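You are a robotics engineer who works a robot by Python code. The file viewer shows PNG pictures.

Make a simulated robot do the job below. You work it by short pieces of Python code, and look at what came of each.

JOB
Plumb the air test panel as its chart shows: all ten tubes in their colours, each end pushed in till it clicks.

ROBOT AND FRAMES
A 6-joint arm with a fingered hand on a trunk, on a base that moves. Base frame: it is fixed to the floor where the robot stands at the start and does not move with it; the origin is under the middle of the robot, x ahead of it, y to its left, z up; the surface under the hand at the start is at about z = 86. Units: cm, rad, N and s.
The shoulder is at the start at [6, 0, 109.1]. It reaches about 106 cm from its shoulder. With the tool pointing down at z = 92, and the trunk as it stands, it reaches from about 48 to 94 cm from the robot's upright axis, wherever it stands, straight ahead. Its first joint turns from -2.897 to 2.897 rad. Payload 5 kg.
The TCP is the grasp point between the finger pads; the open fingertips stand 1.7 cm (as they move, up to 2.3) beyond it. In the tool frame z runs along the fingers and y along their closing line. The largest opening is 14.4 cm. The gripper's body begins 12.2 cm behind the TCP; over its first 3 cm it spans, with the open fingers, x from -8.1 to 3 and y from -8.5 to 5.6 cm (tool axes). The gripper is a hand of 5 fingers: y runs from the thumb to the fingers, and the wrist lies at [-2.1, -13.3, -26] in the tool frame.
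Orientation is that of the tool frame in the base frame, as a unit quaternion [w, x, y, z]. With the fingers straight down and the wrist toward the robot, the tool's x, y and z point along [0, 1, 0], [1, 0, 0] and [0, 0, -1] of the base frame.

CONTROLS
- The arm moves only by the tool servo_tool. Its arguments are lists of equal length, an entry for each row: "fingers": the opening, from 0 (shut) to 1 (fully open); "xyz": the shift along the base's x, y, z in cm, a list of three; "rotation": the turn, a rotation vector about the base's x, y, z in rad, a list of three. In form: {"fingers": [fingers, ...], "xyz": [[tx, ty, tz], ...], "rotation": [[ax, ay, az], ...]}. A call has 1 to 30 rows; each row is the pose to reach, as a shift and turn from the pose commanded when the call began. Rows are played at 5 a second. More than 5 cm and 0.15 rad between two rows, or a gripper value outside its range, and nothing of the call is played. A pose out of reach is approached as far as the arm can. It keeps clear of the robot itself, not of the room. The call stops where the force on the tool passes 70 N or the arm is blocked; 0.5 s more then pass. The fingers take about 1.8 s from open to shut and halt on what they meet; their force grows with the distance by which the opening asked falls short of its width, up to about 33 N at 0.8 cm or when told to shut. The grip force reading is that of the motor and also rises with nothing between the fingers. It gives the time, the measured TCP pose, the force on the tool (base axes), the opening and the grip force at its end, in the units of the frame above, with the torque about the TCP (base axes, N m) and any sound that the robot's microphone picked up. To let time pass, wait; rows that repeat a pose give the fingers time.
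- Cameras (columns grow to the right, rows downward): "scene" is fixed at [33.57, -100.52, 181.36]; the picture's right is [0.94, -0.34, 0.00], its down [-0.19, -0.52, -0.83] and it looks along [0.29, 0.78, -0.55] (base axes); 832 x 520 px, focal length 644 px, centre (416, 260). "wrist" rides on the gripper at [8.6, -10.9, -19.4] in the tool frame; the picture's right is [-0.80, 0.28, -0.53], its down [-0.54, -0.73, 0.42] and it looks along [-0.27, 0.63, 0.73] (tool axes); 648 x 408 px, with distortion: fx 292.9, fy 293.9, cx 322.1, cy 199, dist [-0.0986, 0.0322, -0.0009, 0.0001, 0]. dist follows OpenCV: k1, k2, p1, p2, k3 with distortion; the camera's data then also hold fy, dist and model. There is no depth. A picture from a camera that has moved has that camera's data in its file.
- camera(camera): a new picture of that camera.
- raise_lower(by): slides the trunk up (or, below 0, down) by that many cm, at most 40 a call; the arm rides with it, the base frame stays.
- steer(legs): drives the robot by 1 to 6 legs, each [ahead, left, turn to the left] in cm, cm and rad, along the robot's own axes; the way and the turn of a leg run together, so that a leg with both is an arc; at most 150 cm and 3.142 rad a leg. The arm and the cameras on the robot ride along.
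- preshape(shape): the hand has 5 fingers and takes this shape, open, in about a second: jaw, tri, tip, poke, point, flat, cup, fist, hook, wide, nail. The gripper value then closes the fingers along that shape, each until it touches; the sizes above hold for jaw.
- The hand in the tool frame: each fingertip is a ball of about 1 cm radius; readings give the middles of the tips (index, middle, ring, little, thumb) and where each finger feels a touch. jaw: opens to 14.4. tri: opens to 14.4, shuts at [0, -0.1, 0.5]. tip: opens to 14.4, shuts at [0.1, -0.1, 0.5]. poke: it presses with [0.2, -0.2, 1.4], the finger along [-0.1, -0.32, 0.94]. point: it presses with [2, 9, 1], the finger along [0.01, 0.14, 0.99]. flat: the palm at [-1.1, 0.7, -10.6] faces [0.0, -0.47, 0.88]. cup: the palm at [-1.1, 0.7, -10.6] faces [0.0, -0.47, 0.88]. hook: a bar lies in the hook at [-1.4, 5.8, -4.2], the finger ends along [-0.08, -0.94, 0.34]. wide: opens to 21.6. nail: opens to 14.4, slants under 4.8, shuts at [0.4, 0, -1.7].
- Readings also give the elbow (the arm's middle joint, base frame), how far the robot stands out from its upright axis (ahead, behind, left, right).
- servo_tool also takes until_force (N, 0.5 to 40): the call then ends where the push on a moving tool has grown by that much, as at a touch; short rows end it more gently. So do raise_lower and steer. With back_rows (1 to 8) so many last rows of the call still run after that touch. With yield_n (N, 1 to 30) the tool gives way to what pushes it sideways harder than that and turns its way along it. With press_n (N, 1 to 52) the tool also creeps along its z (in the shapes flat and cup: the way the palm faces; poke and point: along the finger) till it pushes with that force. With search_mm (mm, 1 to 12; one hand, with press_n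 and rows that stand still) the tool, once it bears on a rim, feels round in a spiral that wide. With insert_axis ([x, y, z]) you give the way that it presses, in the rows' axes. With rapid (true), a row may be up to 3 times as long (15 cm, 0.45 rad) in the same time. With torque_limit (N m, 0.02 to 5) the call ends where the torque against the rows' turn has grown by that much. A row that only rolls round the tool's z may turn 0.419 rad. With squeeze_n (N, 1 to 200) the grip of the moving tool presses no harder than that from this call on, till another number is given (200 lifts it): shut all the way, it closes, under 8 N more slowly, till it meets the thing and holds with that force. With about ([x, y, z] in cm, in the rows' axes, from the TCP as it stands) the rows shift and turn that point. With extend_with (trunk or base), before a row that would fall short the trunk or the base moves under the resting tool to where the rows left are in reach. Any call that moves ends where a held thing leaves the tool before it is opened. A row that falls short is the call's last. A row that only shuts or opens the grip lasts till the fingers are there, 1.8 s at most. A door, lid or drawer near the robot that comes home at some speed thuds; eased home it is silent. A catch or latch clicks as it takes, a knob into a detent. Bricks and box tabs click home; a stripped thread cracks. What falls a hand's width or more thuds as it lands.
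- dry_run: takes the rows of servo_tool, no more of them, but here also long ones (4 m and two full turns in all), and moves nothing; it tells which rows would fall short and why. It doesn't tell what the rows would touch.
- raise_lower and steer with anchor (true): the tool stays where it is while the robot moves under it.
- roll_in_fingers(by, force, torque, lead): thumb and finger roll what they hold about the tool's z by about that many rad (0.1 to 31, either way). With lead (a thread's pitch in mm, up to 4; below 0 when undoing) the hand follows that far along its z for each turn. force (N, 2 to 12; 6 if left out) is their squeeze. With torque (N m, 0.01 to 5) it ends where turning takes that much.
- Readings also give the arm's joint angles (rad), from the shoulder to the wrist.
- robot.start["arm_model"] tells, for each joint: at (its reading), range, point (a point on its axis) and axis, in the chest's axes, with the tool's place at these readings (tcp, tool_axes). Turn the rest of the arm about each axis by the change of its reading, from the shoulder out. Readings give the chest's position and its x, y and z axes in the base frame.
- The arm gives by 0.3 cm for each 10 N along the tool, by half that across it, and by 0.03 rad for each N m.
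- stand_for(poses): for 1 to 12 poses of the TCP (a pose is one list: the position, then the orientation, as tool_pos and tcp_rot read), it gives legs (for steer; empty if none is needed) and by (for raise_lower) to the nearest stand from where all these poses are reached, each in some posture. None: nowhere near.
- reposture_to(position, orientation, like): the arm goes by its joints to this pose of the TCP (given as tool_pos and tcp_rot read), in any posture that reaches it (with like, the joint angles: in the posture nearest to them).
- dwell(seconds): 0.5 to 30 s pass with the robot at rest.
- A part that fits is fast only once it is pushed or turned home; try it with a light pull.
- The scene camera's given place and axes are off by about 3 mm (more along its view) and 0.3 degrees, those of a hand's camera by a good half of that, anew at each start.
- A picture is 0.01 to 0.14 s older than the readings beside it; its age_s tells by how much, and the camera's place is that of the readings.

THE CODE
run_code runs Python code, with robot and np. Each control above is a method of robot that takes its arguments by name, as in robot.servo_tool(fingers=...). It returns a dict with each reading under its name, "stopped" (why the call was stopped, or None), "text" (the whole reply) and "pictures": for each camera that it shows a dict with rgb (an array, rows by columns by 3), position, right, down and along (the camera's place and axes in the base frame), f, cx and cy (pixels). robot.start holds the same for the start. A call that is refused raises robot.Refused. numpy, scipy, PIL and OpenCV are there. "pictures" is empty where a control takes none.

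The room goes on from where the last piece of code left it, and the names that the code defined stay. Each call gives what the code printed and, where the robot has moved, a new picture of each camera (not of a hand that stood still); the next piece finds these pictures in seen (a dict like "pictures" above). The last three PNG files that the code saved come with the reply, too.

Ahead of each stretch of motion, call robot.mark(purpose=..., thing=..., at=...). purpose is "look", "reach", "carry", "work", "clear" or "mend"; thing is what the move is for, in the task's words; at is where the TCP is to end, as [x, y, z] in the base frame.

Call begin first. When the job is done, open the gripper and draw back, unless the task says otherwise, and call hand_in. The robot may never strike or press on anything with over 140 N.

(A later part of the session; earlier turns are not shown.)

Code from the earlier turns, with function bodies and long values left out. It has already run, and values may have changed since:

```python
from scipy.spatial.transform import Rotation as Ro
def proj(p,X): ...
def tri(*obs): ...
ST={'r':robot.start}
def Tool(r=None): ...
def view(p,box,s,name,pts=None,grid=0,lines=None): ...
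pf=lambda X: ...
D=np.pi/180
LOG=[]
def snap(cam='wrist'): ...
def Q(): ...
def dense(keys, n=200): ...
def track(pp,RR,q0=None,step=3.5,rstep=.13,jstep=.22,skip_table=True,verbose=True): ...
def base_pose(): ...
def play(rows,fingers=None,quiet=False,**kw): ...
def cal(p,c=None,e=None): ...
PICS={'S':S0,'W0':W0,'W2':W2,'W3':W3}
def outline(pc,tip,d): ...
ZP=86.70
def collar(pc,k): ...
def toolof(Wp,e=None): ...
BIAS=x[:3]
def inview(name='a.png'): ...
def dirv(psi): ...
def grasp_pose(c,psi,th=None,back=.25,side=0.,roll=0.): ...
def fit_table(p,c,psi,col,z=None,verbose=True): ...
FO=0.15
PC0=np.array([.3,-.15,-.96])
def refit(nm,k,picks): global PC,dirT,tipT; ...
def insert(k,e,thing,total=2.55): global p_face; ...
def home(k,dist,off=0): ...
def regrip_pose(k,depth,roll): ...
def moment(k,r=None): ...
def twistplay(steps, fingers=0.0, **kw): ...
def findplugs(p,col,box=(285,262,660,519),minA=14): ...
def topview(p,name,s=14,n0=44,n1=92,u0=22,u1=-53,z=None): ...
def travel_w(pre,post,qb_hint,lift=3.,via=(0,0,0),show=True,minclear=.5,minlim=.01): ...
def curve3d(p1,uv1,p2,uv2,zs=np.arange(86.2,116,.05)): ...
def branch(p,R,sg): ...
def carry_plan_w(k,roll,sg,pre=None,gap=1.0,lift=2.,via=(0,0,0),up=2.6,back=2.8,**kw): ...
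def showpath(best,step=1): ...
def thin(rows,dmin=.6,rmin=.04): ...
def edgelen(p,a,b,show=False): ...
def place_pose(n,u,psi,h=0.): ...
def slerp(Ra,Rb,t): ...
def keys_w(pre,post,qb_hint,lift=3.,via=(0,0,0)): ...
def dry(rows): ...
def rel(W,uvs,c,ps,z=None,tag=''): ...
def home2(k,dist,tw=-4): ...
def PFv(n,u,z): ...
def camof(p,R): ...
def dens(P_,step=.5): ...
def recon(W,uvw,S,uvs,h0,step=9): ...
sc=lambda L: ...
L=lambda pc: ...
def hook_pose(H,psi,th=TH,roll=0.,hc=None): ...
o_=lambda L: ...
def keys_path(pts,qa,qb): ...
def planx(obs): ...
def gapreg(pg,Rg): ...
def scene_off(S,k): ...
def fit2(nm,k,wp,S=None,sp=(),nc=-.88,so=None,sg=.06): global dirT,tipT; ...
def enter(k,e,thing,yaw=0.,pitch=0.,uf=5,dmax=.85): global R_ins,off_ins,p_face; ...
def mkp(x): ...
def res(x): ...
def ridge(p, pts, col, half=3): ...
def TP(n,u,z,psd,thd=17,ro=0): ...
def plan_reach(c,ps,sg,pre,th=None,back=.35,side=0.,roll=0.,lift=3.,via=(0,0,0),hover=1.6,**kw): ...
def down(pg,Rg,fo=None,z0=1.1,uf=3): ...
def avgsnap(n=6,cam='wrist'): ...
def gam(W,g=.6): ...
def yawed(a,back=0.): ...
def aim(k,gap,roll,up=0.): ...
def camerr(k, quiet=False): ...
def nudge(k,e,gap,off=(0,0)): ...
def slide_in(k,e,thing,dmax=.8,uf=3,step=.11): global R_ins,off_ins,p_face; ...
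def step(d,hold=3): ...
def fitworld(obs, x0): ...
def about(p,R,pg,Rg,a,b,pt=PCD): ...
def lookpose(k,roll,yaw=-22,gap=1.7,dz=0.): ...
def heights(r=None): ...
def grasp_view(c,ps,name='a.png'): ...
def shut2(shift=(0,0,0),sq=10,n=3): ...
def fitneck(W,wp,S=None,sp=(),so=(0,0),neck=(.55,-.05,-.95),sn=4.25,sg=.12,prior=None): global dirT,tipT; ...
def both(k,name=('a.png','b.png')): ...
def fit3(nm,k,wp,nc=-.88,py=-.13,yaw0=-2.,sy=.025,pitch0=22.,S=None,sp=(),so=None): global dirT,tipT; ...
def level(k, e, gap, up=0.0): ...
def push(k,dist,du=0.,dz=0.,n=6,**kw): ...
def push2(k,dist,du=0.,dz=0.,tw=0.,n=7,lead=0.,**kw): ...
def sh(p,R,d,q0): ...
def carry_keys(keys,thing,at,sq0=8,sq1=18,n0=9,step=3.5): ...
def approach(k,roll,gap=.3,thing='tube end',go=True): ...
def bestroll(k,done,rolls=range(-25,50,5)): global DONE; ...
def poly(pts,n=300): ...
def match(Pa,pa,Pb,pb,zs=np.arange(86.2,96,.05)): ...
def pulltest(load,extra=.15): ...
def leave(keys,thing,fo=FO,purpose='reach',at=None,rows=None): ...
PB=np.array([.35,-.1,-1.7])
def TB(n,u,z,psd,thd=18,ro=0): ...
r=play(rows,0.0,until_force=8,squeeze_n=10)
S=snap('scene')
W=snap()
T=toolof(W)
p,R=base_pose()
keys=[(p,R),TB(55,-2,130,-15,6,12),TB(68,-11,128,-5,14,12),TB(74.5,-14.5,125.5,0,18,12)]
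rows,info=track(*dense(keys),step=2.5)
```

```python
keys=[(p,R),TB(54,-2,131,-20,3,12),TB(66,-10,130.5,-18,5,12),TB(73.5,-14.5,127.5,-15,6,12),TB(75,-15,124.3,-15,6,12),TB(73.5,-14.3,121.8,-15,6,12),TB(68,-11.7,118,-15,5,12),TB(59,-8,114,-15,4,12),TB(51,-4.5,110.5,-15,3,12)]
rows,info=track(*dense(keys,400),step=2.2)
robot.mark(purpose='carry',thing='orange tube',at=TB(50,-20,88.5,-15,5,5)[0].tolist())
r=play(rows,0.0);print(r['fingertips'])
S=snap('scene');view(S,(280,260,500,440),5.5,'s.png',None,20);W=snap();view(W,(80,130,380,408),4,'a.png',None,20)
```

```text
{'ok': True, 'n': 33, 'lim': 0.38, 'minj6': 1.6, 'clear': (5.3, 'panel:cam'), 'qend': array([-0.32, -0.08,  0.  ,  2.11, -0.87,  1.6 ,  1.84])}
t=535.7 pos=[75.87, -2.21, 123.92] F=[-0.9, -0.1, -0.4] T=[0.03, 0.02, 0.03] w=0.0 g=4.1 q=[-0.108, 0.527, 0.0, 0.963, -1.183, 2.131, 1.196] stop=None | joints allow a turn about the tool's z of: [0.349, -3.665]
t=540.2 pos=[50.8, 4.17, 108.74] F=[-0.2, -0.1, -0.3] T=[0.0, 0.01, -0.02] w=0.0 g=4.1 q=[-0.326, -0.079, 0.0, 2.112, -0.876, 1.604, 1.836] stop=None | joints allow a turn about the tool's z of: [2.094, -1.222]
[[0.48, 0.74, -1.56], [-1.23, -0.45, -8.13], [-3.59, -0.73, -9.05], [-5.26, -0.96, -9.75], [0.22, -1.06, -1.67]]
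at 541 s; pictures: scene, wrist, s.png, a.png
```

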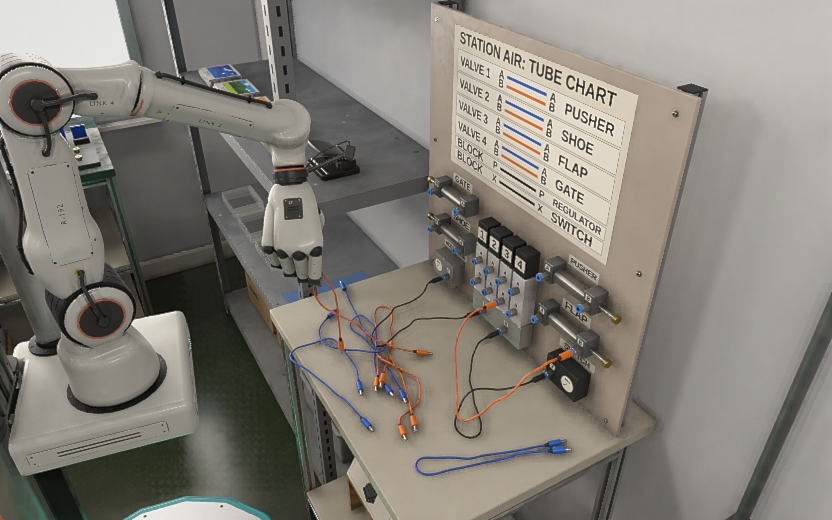

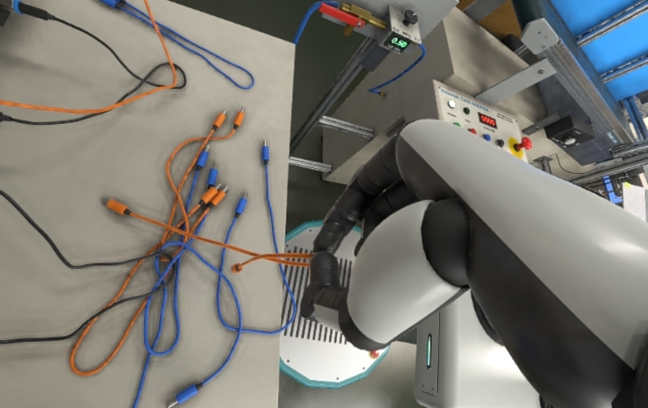

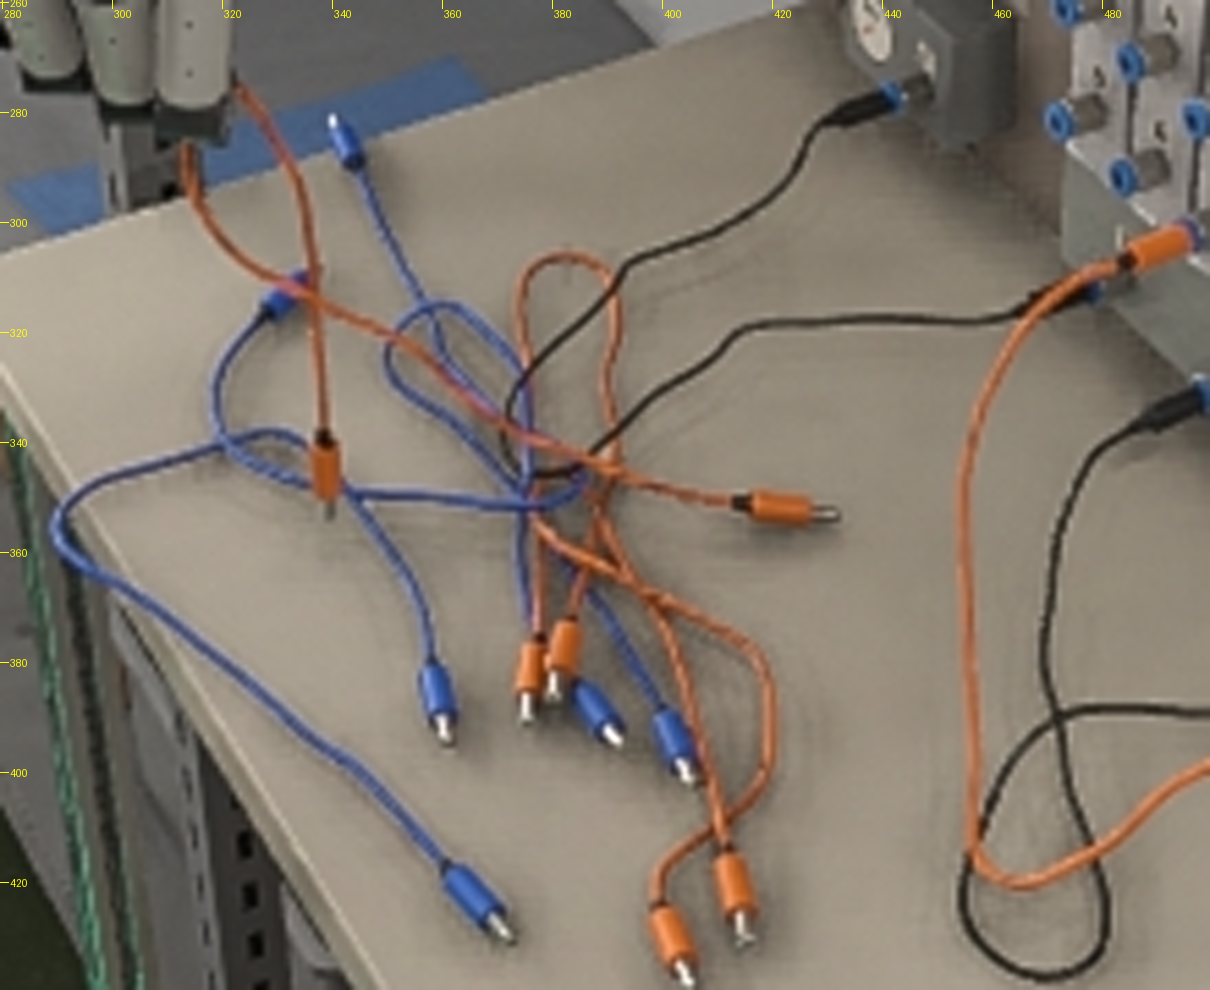

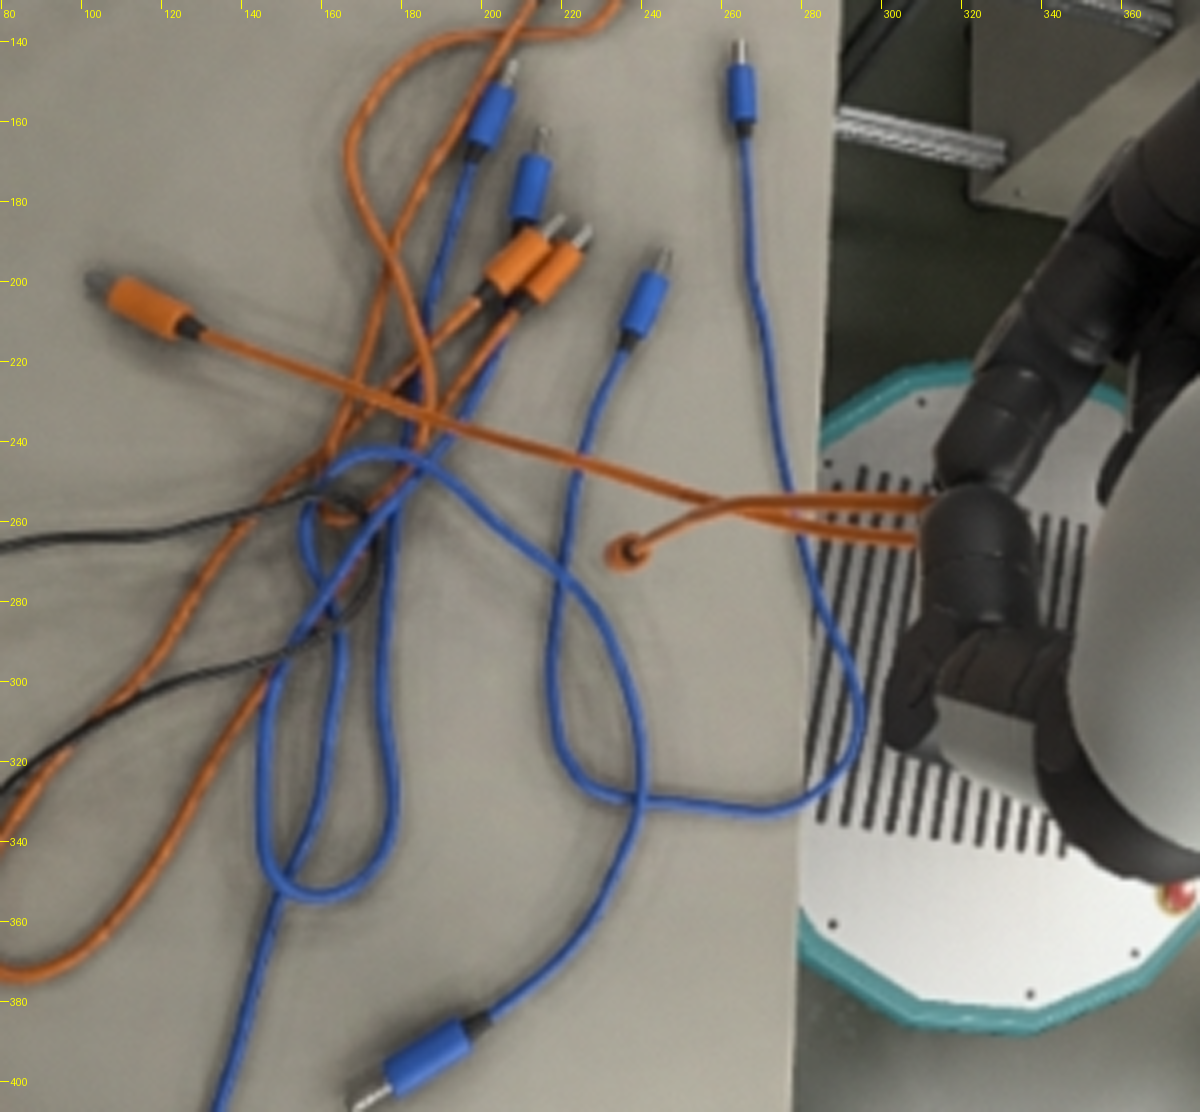

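```python
p,R=base_pose();keys=[(p,R),TB(48.8,-3,108.7,-12,3,12),TB(48.5,-5.5,105,-5,3,11),TB(49.3,-11.5,99,10,5,8),TB(50.5,-17.5,92.5,25,7,4),TB(51,-20.5,89.6,32,8,2)]
rows,info=track(*dense(keys,300),step=2.2)
r=play(rows,0.0)
S=snap('scene');view(S,(260,280,480,460),5.5,'s.png',None,20);topview(S,'t.png')
```

```text
{'ok': True, 'n': 17, 'lim': 0.03, 'minj6': 0.45, 'clear': (3.9, 'table:thb2'), 'qend': array([ 0.14,  0.2 ,  0.  ,  2.54, -1.95,  0.45,  2.56])}
t=544.7 pos=[53.48, -12.19, 87.84] F=[0.2, 0.2, 0.3] T=[0.0, -0.02, 0.02] w=0.0 g=4.5 q=[0.145, 0.201, 0.0, 2.539, -1.957, 0.45, 2.569] stop=None | joints allow a turn about the tool's z of: [3.316, 0.0]
at 545 s; pictures: scene, wrist, s.png, t.png
```

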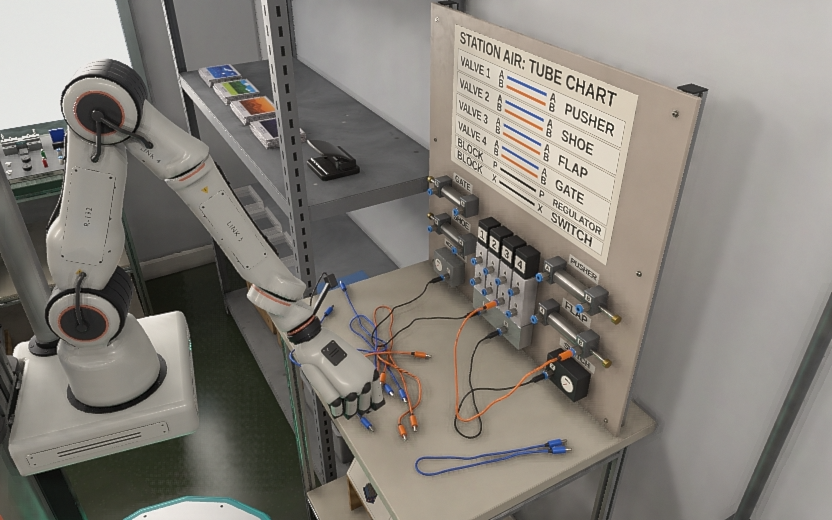

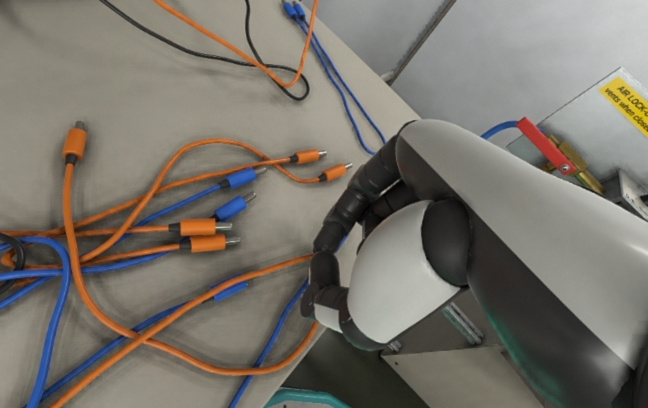

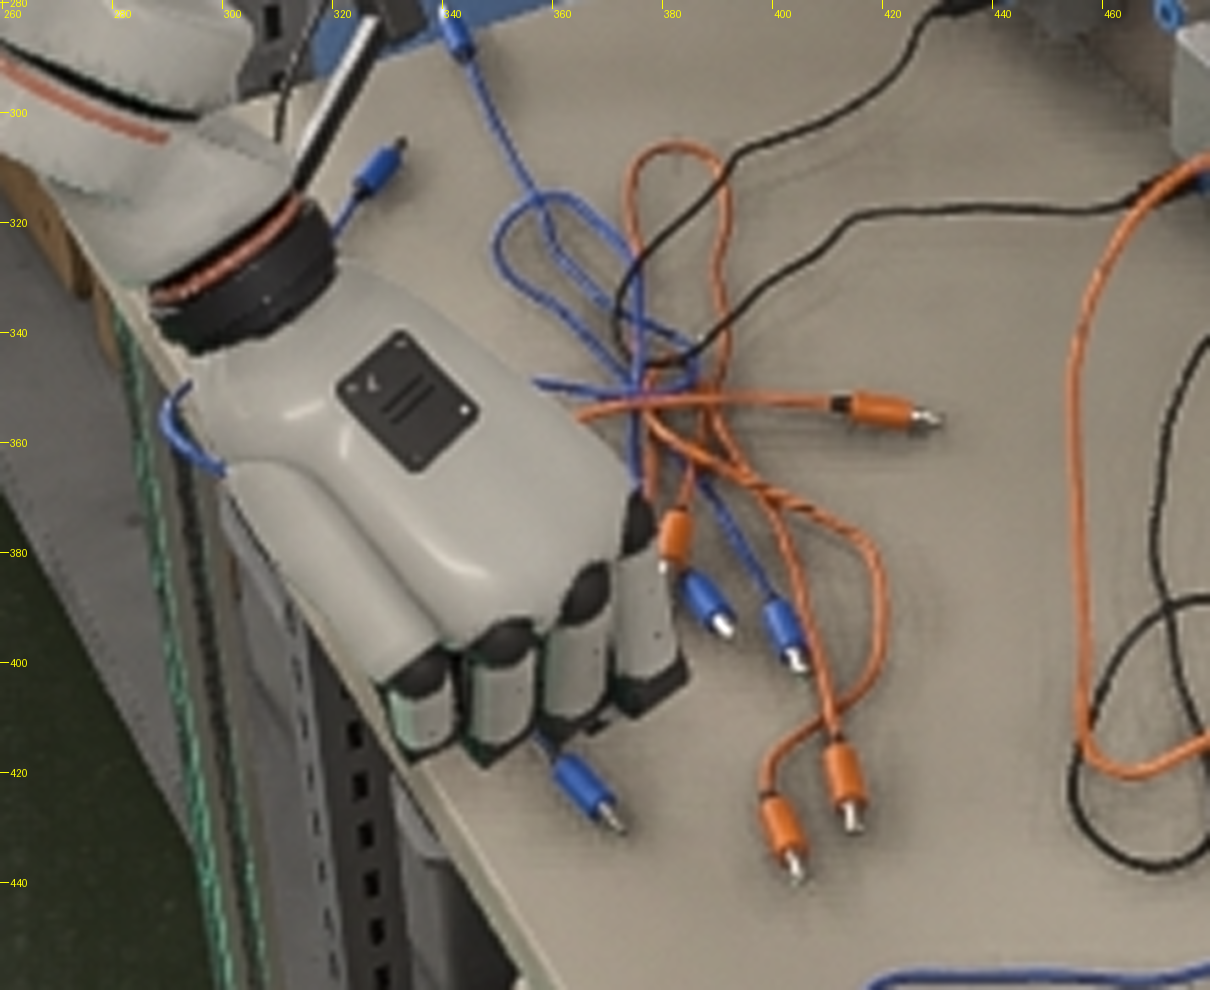

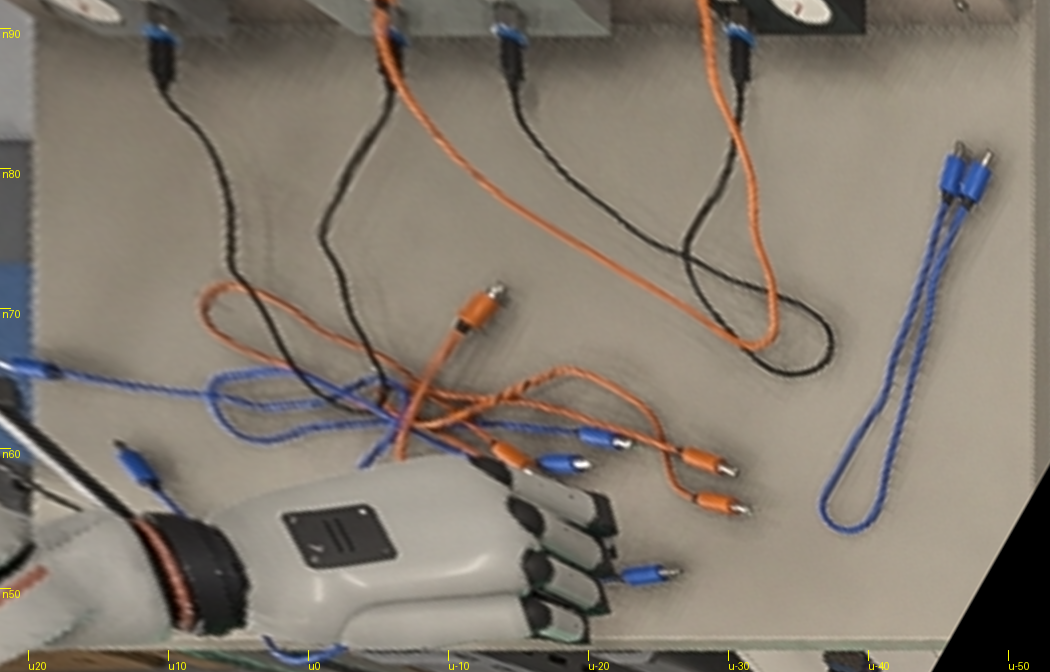

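```python
c,ps=fit_table(S,PFv(70,-12.3,ZP),-28*D,'orange')
rows=[TB(51.3,-20.7,88.8,31,8,2),TB(51.5,-20.7,88.2,30,8,2),TB(51.5,-20.7,88.2,30,8,2),TB(51.5,-20.7,88.2,30,8,2)]
robot.mark(purpose='clear',thing='orange tube',at=TB(52,-20.5,92,25,10,0)[0].tolist())
r=play(rows,[0,0,.08,.12],quiet=True)
pg,Rg=grasp_pose(c,ps,25*D,back=.4)
keys=[rows[-1],TB(51.7,-20.7,90,29,8,2),TB(54,-19.5,93.5,20,12,1),TB(63,-14.5,94,-12,21,0),(pg+[0,0,4],Rg),(pg+[0,0,2.],Rg)]
rows,info=track(*dense(keys))
robot.mark(purpose='reach',thing='orange tube end',at=pg.tolist())
r=play(rows,list(np.linspace(.12,FO,len(rows))))
W=grasp_view(c,ps);S=snap('scene');topview(S,'t.png')
```

```text
plug [70.84 -0.69 86.7 ] nuz [ 69.76 -12.35  86.7 ] psi -32.6 corr 0.959
{'ok': True, 'n': 13, 'lim': 0.05, 'minj6': 0.48, 'clear': (2.5, 'table:thb2'), 'qend': array([-0.31,  0.78,  0.  ,  1.64, -1.17,  1.4 ,  2.67])}
t=549.7 pos=[70.33, -0.77, 87.57] F=[-1.6, -0.1, -0.4] T=[-0.01, 0.0, 0.01] w=1.96 g=0.1 q=[-0.311, 0.777, 0.0, 1.644, -1.171, 1.4, 2.677] stop=None | joints allow a turn about the tool's z of: [0.873, -1.92]
at 550 s; pictures: scene, wrist, a.png, t.png
```

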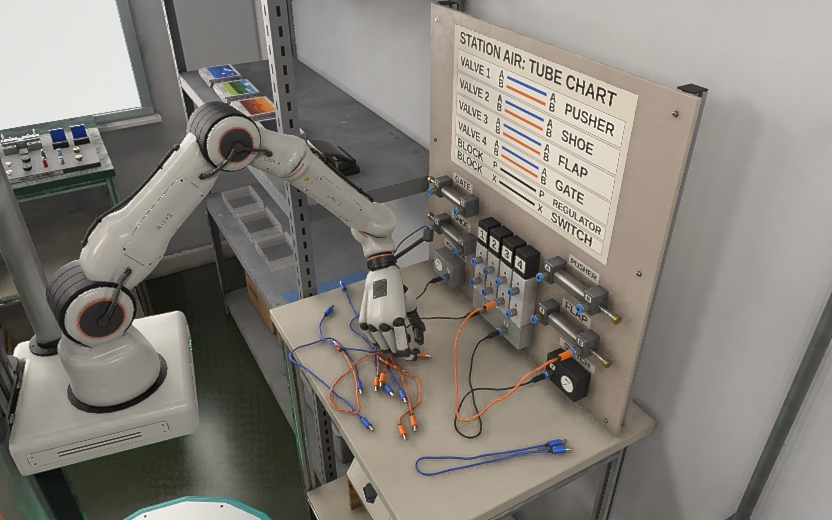

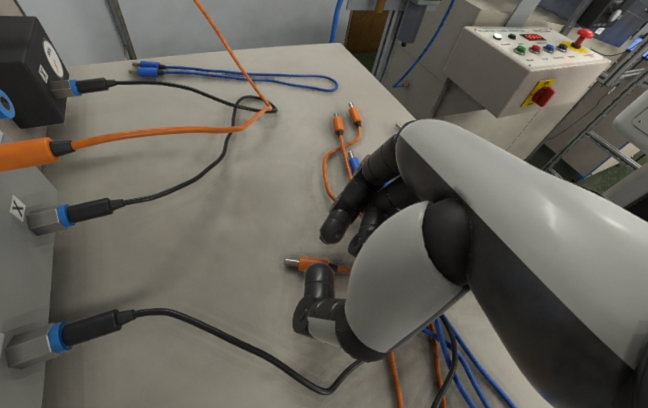

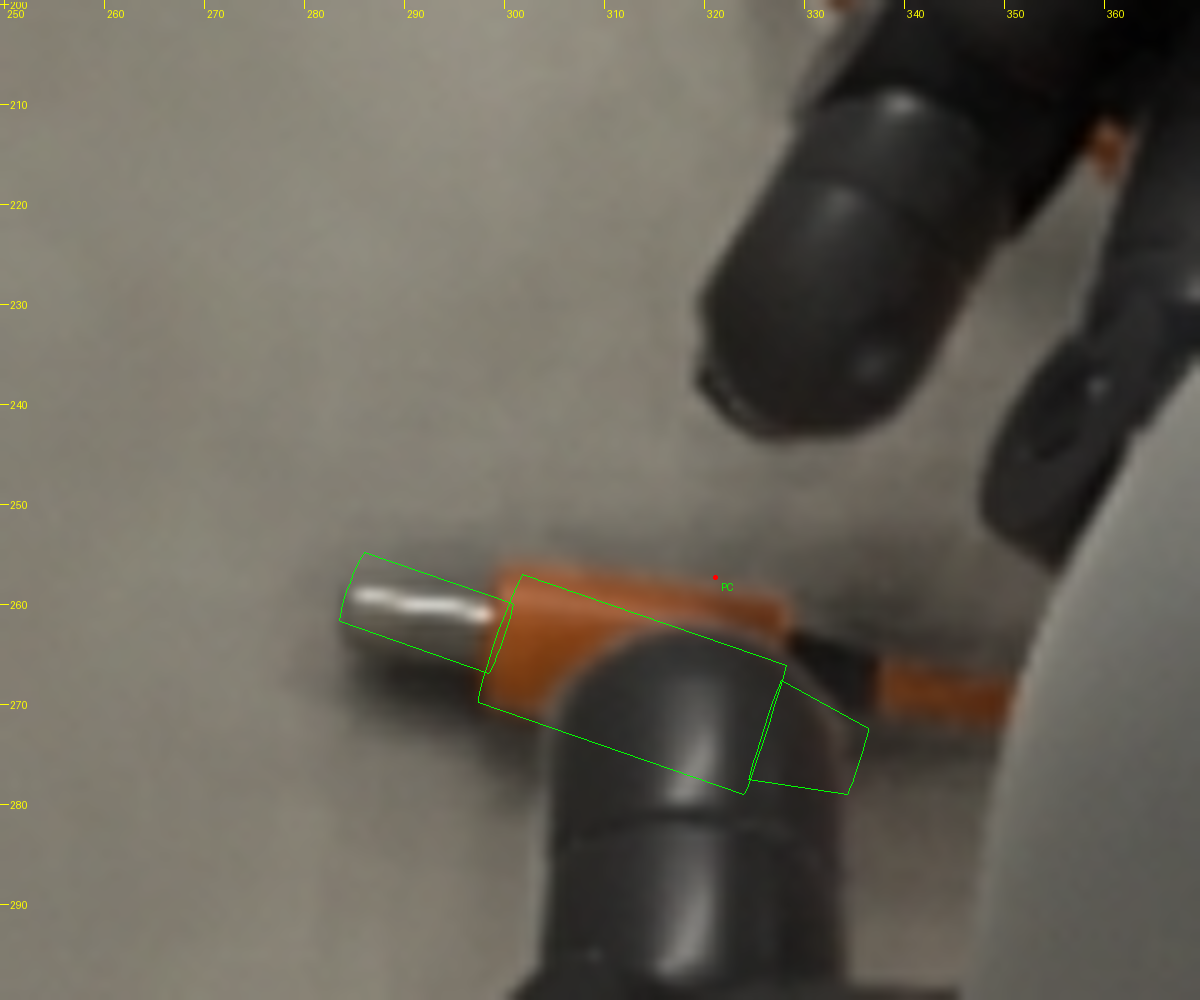

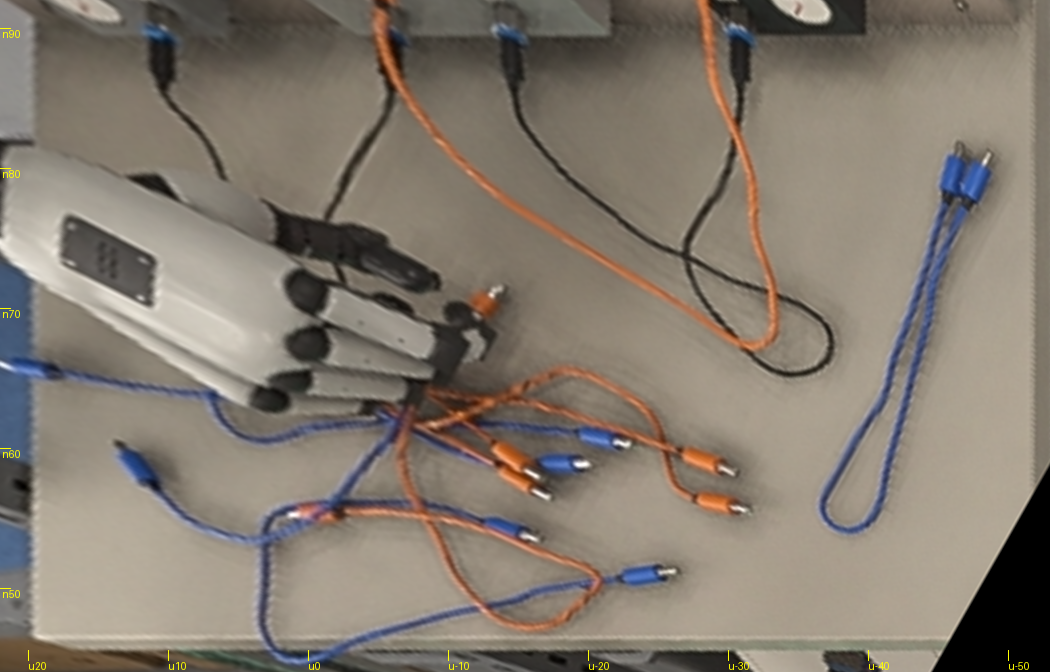

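```python
Sprev=[p for k,p in LOG if k=='scene'][-2];view(Sprev,(400,340,440,368),24,'b.png',None,5)
view(S,(400,340,440,368),24,'s.png',None,5)
t,d=fitworld([(cal(Sprev),0,(430.5,356),.4),(cal(Sprev),2.45,(419.7,354.4),.3),(cal(Sprev),4.4,(411,353.2),.4),(cal(W),0,(284,261.2),.3),(cal(W),1.3,(299,263.2),.3),(cal(W),4.4,(337,268),.3)],[*(c+2.45*dirv(ps)),ps,0])
```

```text
tip [ 71.68 -13.87  86.46] centre [ 69.65 -12.55  86.78] psi,pitch down [-23.5   7.6] res [ 0.7 -0.2 -0.  -0.1 -0.4 -0.2  0.   0.   1.3  0.1 -1.3 -0.1]
at 550 s; pictures: b.png, s.png
```

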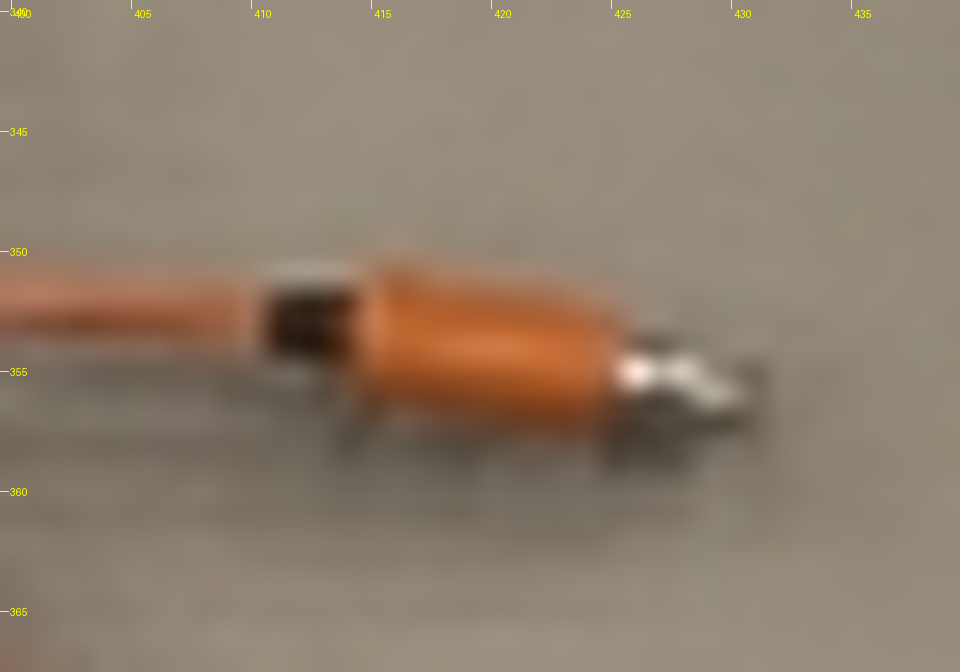

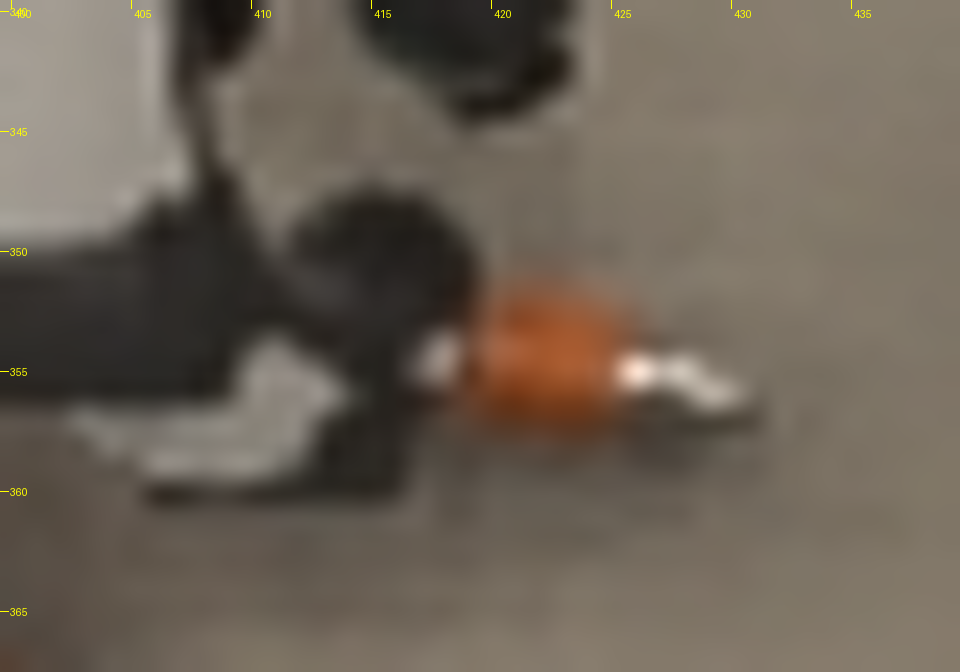

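```python
def godown(t,d,th=25,back=.4,roll=0,fo=FO,side=0.):
    global c,ps,pg,Rg
    c=t-2.45*d;zc=c[2];c=np.r_[c[:2],ZP];ps=np.arctan2(d[1],d[0])
    W=snap();P0,R0=toolof(W);p,R=base_pose();off=p+BIAS-P0;off[2]=0;off=np.clip(off,-.25,.25)*.6;print('cmd-cam',(p+BIAS-P0).round(2))
    pg,Rg=grasp_pose(c,ps,th*D,back=back,roll=roll*D,side=side);pg=pg+off
    ang=Ro.from_matrix(Rg@R.T).magnitude()
    if ang>.06 or np.linalg.norm((pg-p)[:2])>.4:
        rows,info=track(*dense([(p,R),(pg+[0,0,1.5],Rg)]),step=1.2,rstep=.09,verbose=False);play(rows,fo,quiet=True)
    r=down(pg,Rg,fo=fo)
    W=grasp_view(c,ps);P0,R0=W['tool'];ct=(np.r_[c[:2],zc]-P0)@R0;dt=d@R0;print('centre in tool',ct.round(2),'dir',dt.round(2),'back %.2f'%((ct-PC0)@dt),r['fingertips']);return W
W=godown(t,d,th=23)
```

```text
cmd-cam [0.06 0.13 0.04]
t=552.9 pos=[70.26, -1.02, 85.43] F=[0.1, -1.0, 1.3] T=[0.0, 0.0, 0.03] w=2.12 g=0.0 q=[-0.3, 0.763, 0.0, 1.728, -1.206, 1.25, 2.669] stop=stopped in row 9: the force on the tool changed by as much as was asked; the commanded pose now lies on the row's line, as far along as the tool got | touch: [-, -, -, -, [-0.23, -1.27, -0.66]] | joints allow a turn about the tool's z of: [1.222, -1.571] | stopped in row 9: the force on the tool changed by as much as was asked; the commanded pose now lies on the row's line, as far along as the tool got
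ball heights [1.0, 1.11]
centre in tool [ 0.69 -0.15 -0.97] dir [ 0.86 -0.    0.51] back 0.33 [[0.45, 2.06, -1.61], [-1.15, -0.48, -6.7], [-3.45, -0.99, -7.92], [-5.08, -1.17, -8.84], [0.33, -2.24, -1.8]]
at 553 s; pictures: scene, wrist, a.png
```

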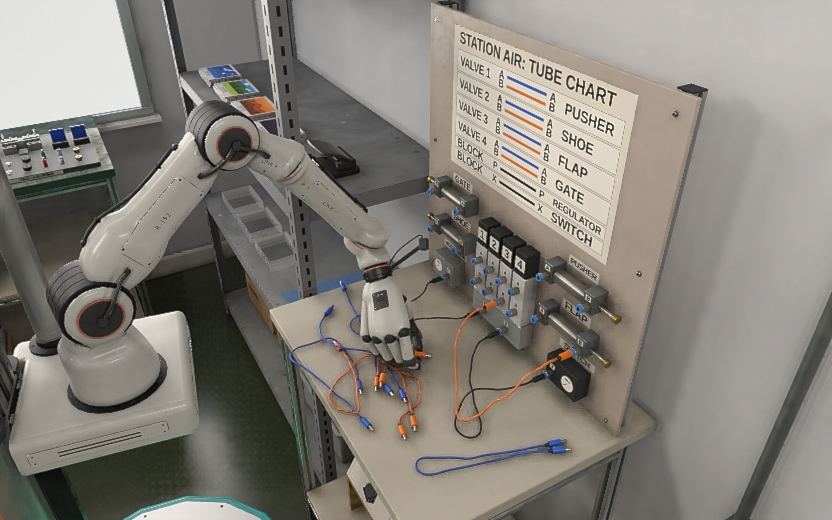

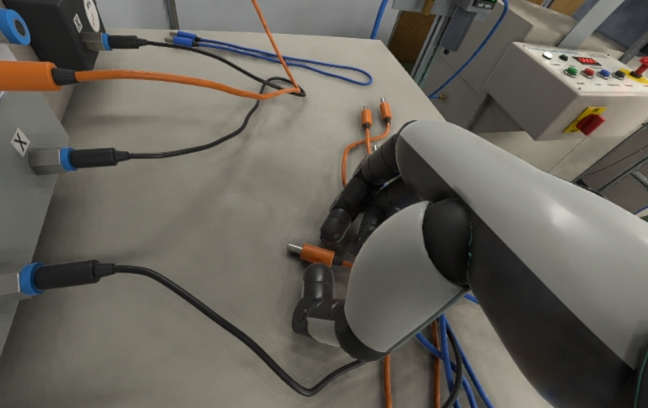

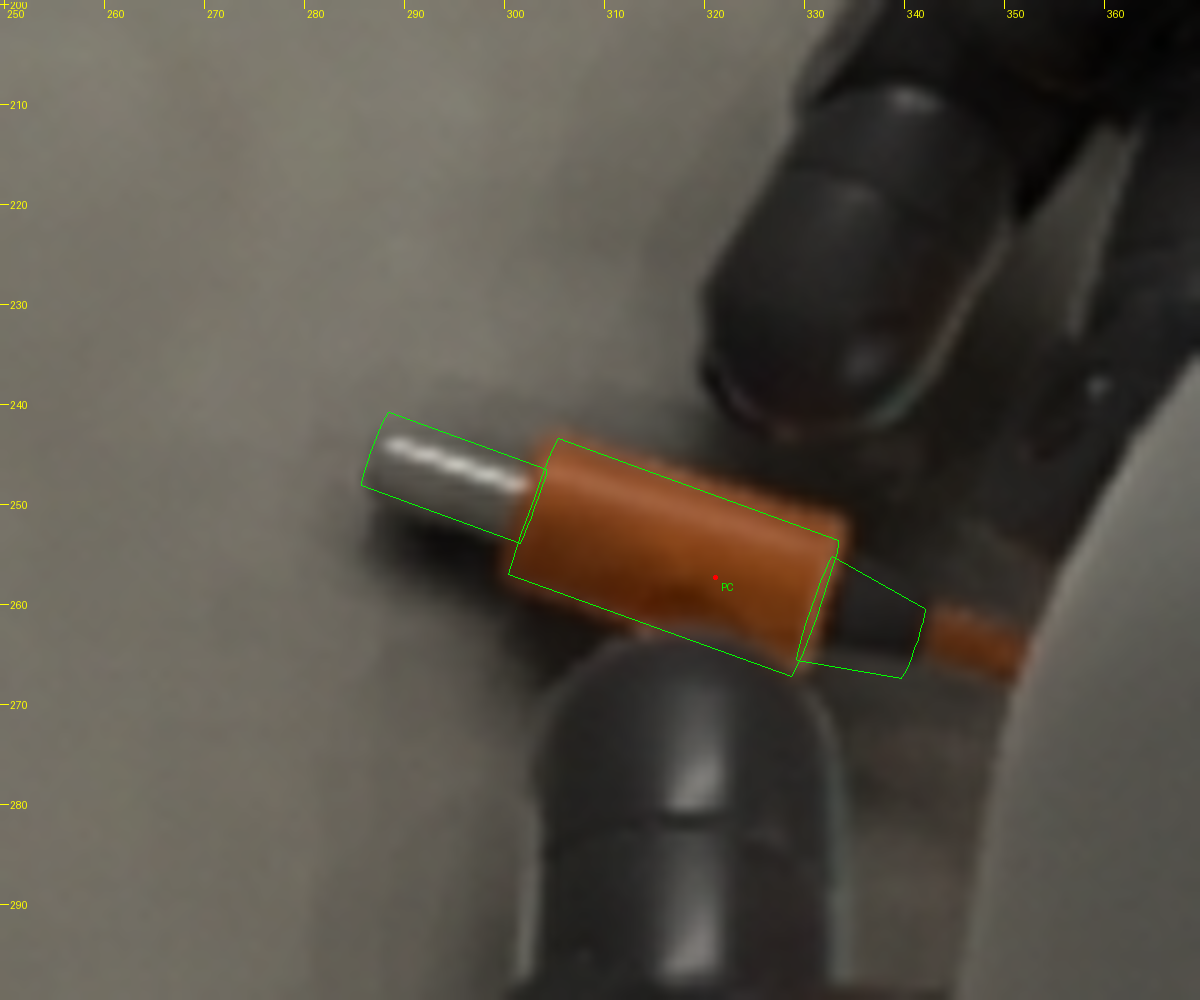

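```python
r=shut2(shift=-.06*dirv(ps),sq=6,n=2)
tipT=np.array([2.93,-.17,.05]);dirT=np.array([np.cos(24*D),-.02,np.sin(24*D)]);dirT/=np.linalg.norm(dirT)
def look2(k):
    global W,S
    W=inview('a.png');PICS['a']=W;S=snap('scene');T=toolof(W);u=proj(cal(S),T[0]+T[1]@tipT);view(S,(u[0]-22,u[1]-14,u[0]+22,u[1]+14),24,'b.png',None,5,outline(cal(S),T[0]+T[1]@tipT,T[1]@dirT)+collar(cal(S),k));print(ST['r']['fingertips'])
if .3<r['width']<.9:
    p,R=Tool();pl,Rl=lookpose('2B',-3,yaw=-27,gap=3.5,dz=.6)
    keys=[(p,R),(p+[0,0,1.2],R),(p+[0,0,2.8],R),TP(70.3,-11.8,95,-22,23),TP(74,-11.5,99.5,-19,24),(pl,Rl)]
    r=carry_keys(keys,'orange tube end',aim('2B',0,0)[0],n0=7,step=2.2);look2('2B')
```

```text
t=555.2 pos=[70.41, -0.92, 85.42] F=[0.9, 1.2, 1.8] T=[0.01, 0.0, 0.0] w=0.72 g=5.9 q=[-0.3, 0.764, 0.0, 1.728, -1.206, 1.248, 2.672] stop=None | touch: [[0.39, 0.5, -1.48], -, -, -, [0.15, -1.02, -1.27]] | joints allow a turn about the tool's z of: [1.222, -1.571]
[[0.51, 1.21, -1.63], [-1.21, -0.27, -8.16], [-3.58, -0.77, -9.14], [-5.17, -0.73, -9.87], [0.41, -1.56, -1.82]]
{'ok': True, 'n': 12, 'lim': 0.34, 'minj6': 1.25, 'clear': (1.0, 'table:thb2'), 'qend': array([-0.3 ,  0.76,  0.  ,  1.39, -1.28,  1.52,  2.26])}
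w 0.58 g 3.6 [[0.34, 0.52, -1.38], None, None, None, [0.23, -0.79, -1.5]]
t=558.6 pos=[79.72, 0.77, 97.72] F=[0.4, 1.8, 0.2] T=[0.0, 0.0, -0.03] w=0.47 g=8.2 q=[-0.297, 0.745, 0.0, 1.407, -1.272, 1.508, 2.267] stop=None | touch: [[0.3, 0.59, -1.39], -, -, -, [0.27, -0.7, -1.5]] | joints allow a turn about the tool's z of: [1.571, -1.92]
[[0.54, 1.22, -1.66], [-1.13, -0.25, -8.39], [-3.55, -0.62, -9.28], [-5.28, -0.77, -9.99], [0.35, -1.47, -1.81]]
at 559 s; pictures: scene, wrist, a.png, b.png
```

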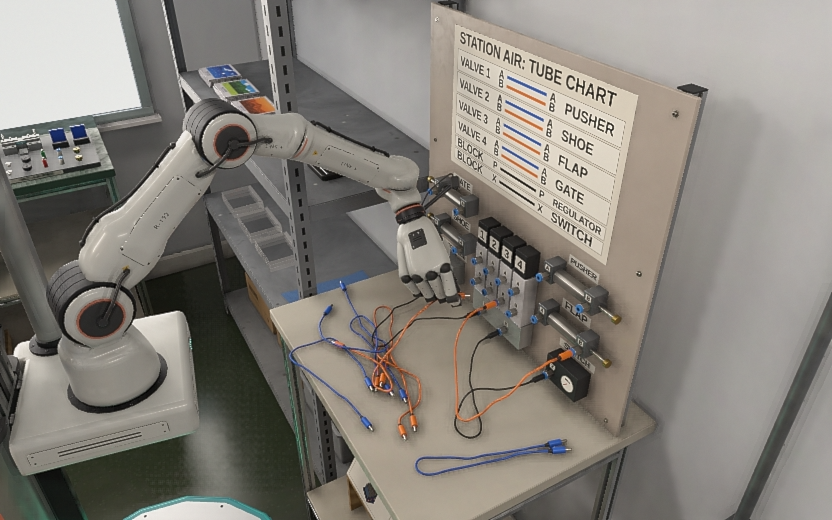

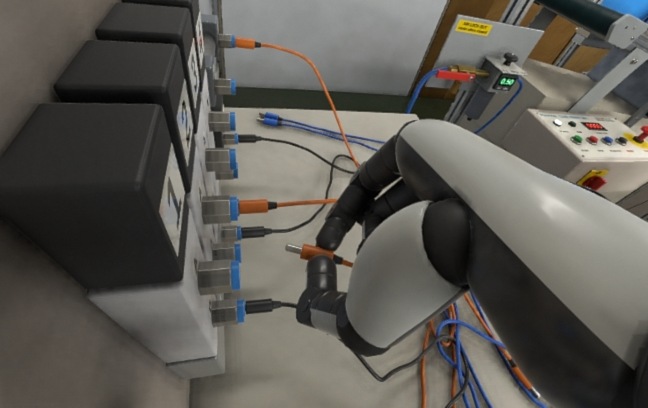

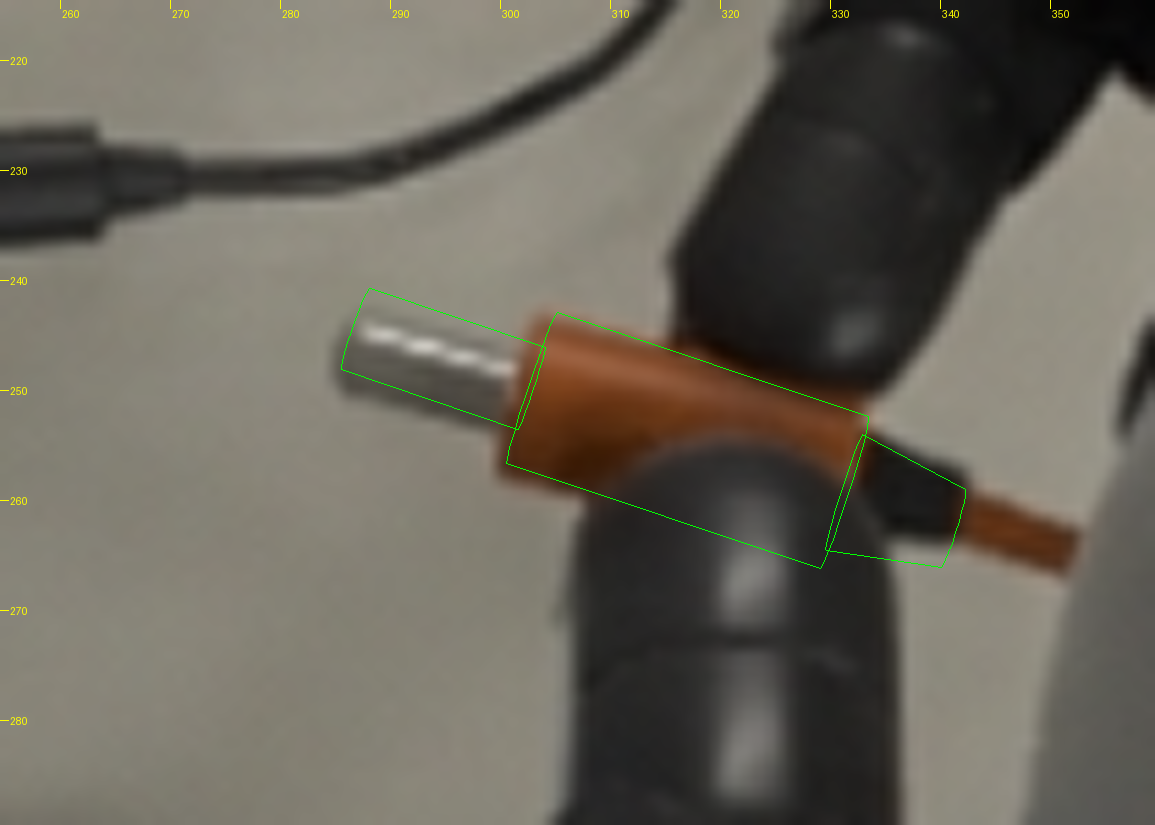

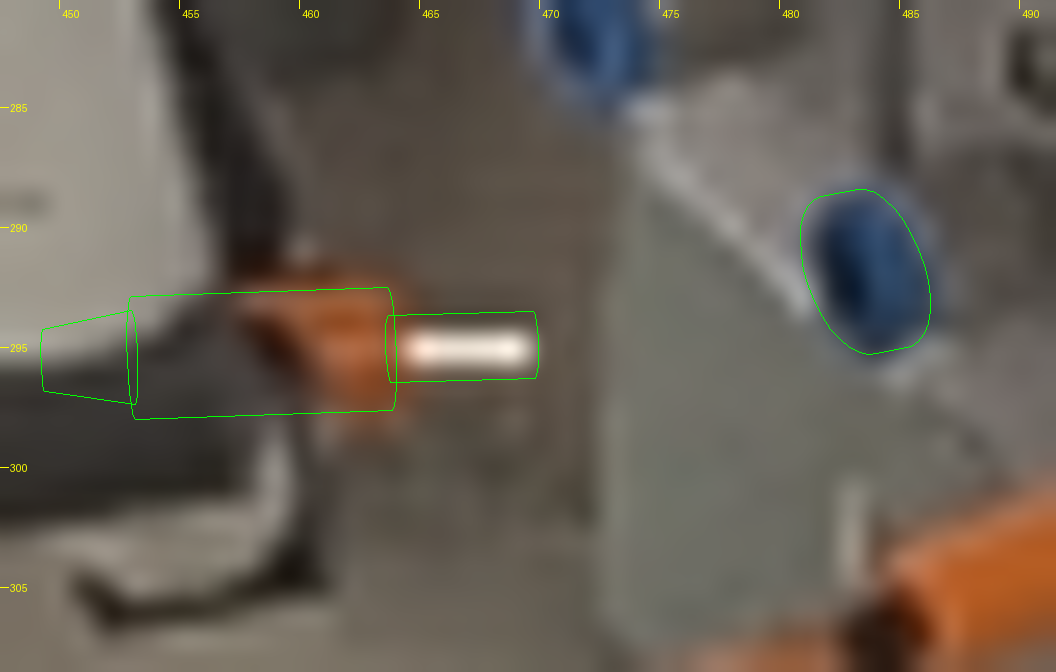

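```python
wp=[(0,(285.6,246.3)),(1.3,(301.3,250.3)),(4.4,(342,260.5))]
e=fit3('a','2B',wp,sy=.08,S=S,sp=[(0,(469.8,295.7)),(1.3,(464,295.3))],py=-.13,nc=-1.05,pitch0=27)
for ro in (0,-5,-10,-15): print(ro);approach('2B',ro,go=False)
```

```text
tip [ 2.86 -0.23  0.29] pitch,yaw [30.38 -2.53] pinch [ 0.41 -0.11 -1.15] res [ 1.1  0.5  2.   0.8 -1.8 -0.1  1.9 -0.6  1.4 -0.2  0.7  0.6 -1.1  0.2 -0.1]
model px tip [286.05 246.51] front [302.12 250.62] end [341.26 260.46]
tip rel port (n,u,z) [-3.45 -0.03  0.31] dir yaw,pitch [-25.56  -6.27]
0
at full depth [-0.21  0.64  0.    1.64 -1.37  0.91  2.42] [(0.1, '3B:idx2'), (1.2, '1B:thb2'), (2.2, '1A:thb3'), (2.5, '3A:kn1')]
{'ok': True, 'n': 7, 'lim': 0.53, 'minj6': 0.89, 'clear': (0.8, '3B:idx2'), 'qend': array([-0.21,  0.59,  0.  ,  1.71, -1.39,  0.89,  2.46])}
-5
at full depth [-0.24  0.66  0.    1.63 -1.48  0.99  2.45] [(0.5, '3B:idx2'), (1.2, '1B:thb2'), (2.3, '1A:thb3'), (2.5, '3A:kn1')]
{'ok': True, 'n': 7, 'lim': 0.49, 'minj6': 0.98, 'clear': (1.1, '3B:idx2'), 'qend': array([-0.24,  0.62,  0.  ,  1.71, -1.51,  0.98,  2.5 ])}
-10
at full depth [-0.27  0.69  0.    1.63 -1.59  1.07  2.48] [(0.8, '3B:idx2'), (1.2, '1B:thb2'), (2.4, '1A:thb3'), (2.5, '3A:idx2')]
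{'ok': True, 'n': 7, 'lim': 0.47, 'minj6': 1.06, 'clear': (1.3, '3B:idx'), 'qend': array([-0.27,  0.64,  0.  ,  1.71, -1.61,  1.07,  2.52])}
-15
at full depth [-0.29  0.72  0.    1.62 -1.68  1.16  2.49] [(1.2, '1B:thb2'), (1.2, '3B:idx2'), (2.4, '3A:idx2'), (2.5, 'parts:thb')]
{'ok': True, 'n': 8, 'lim': 0.46, 'minj6': 1.16, 'clear': (1.4, '3B:idx'), 'qend': array([-0.3 ,  0.68,  0.  ,  1.7 , -1.7 ,  1.16,  2.53])}
at 559 s; pictures: b.png, a.png
```

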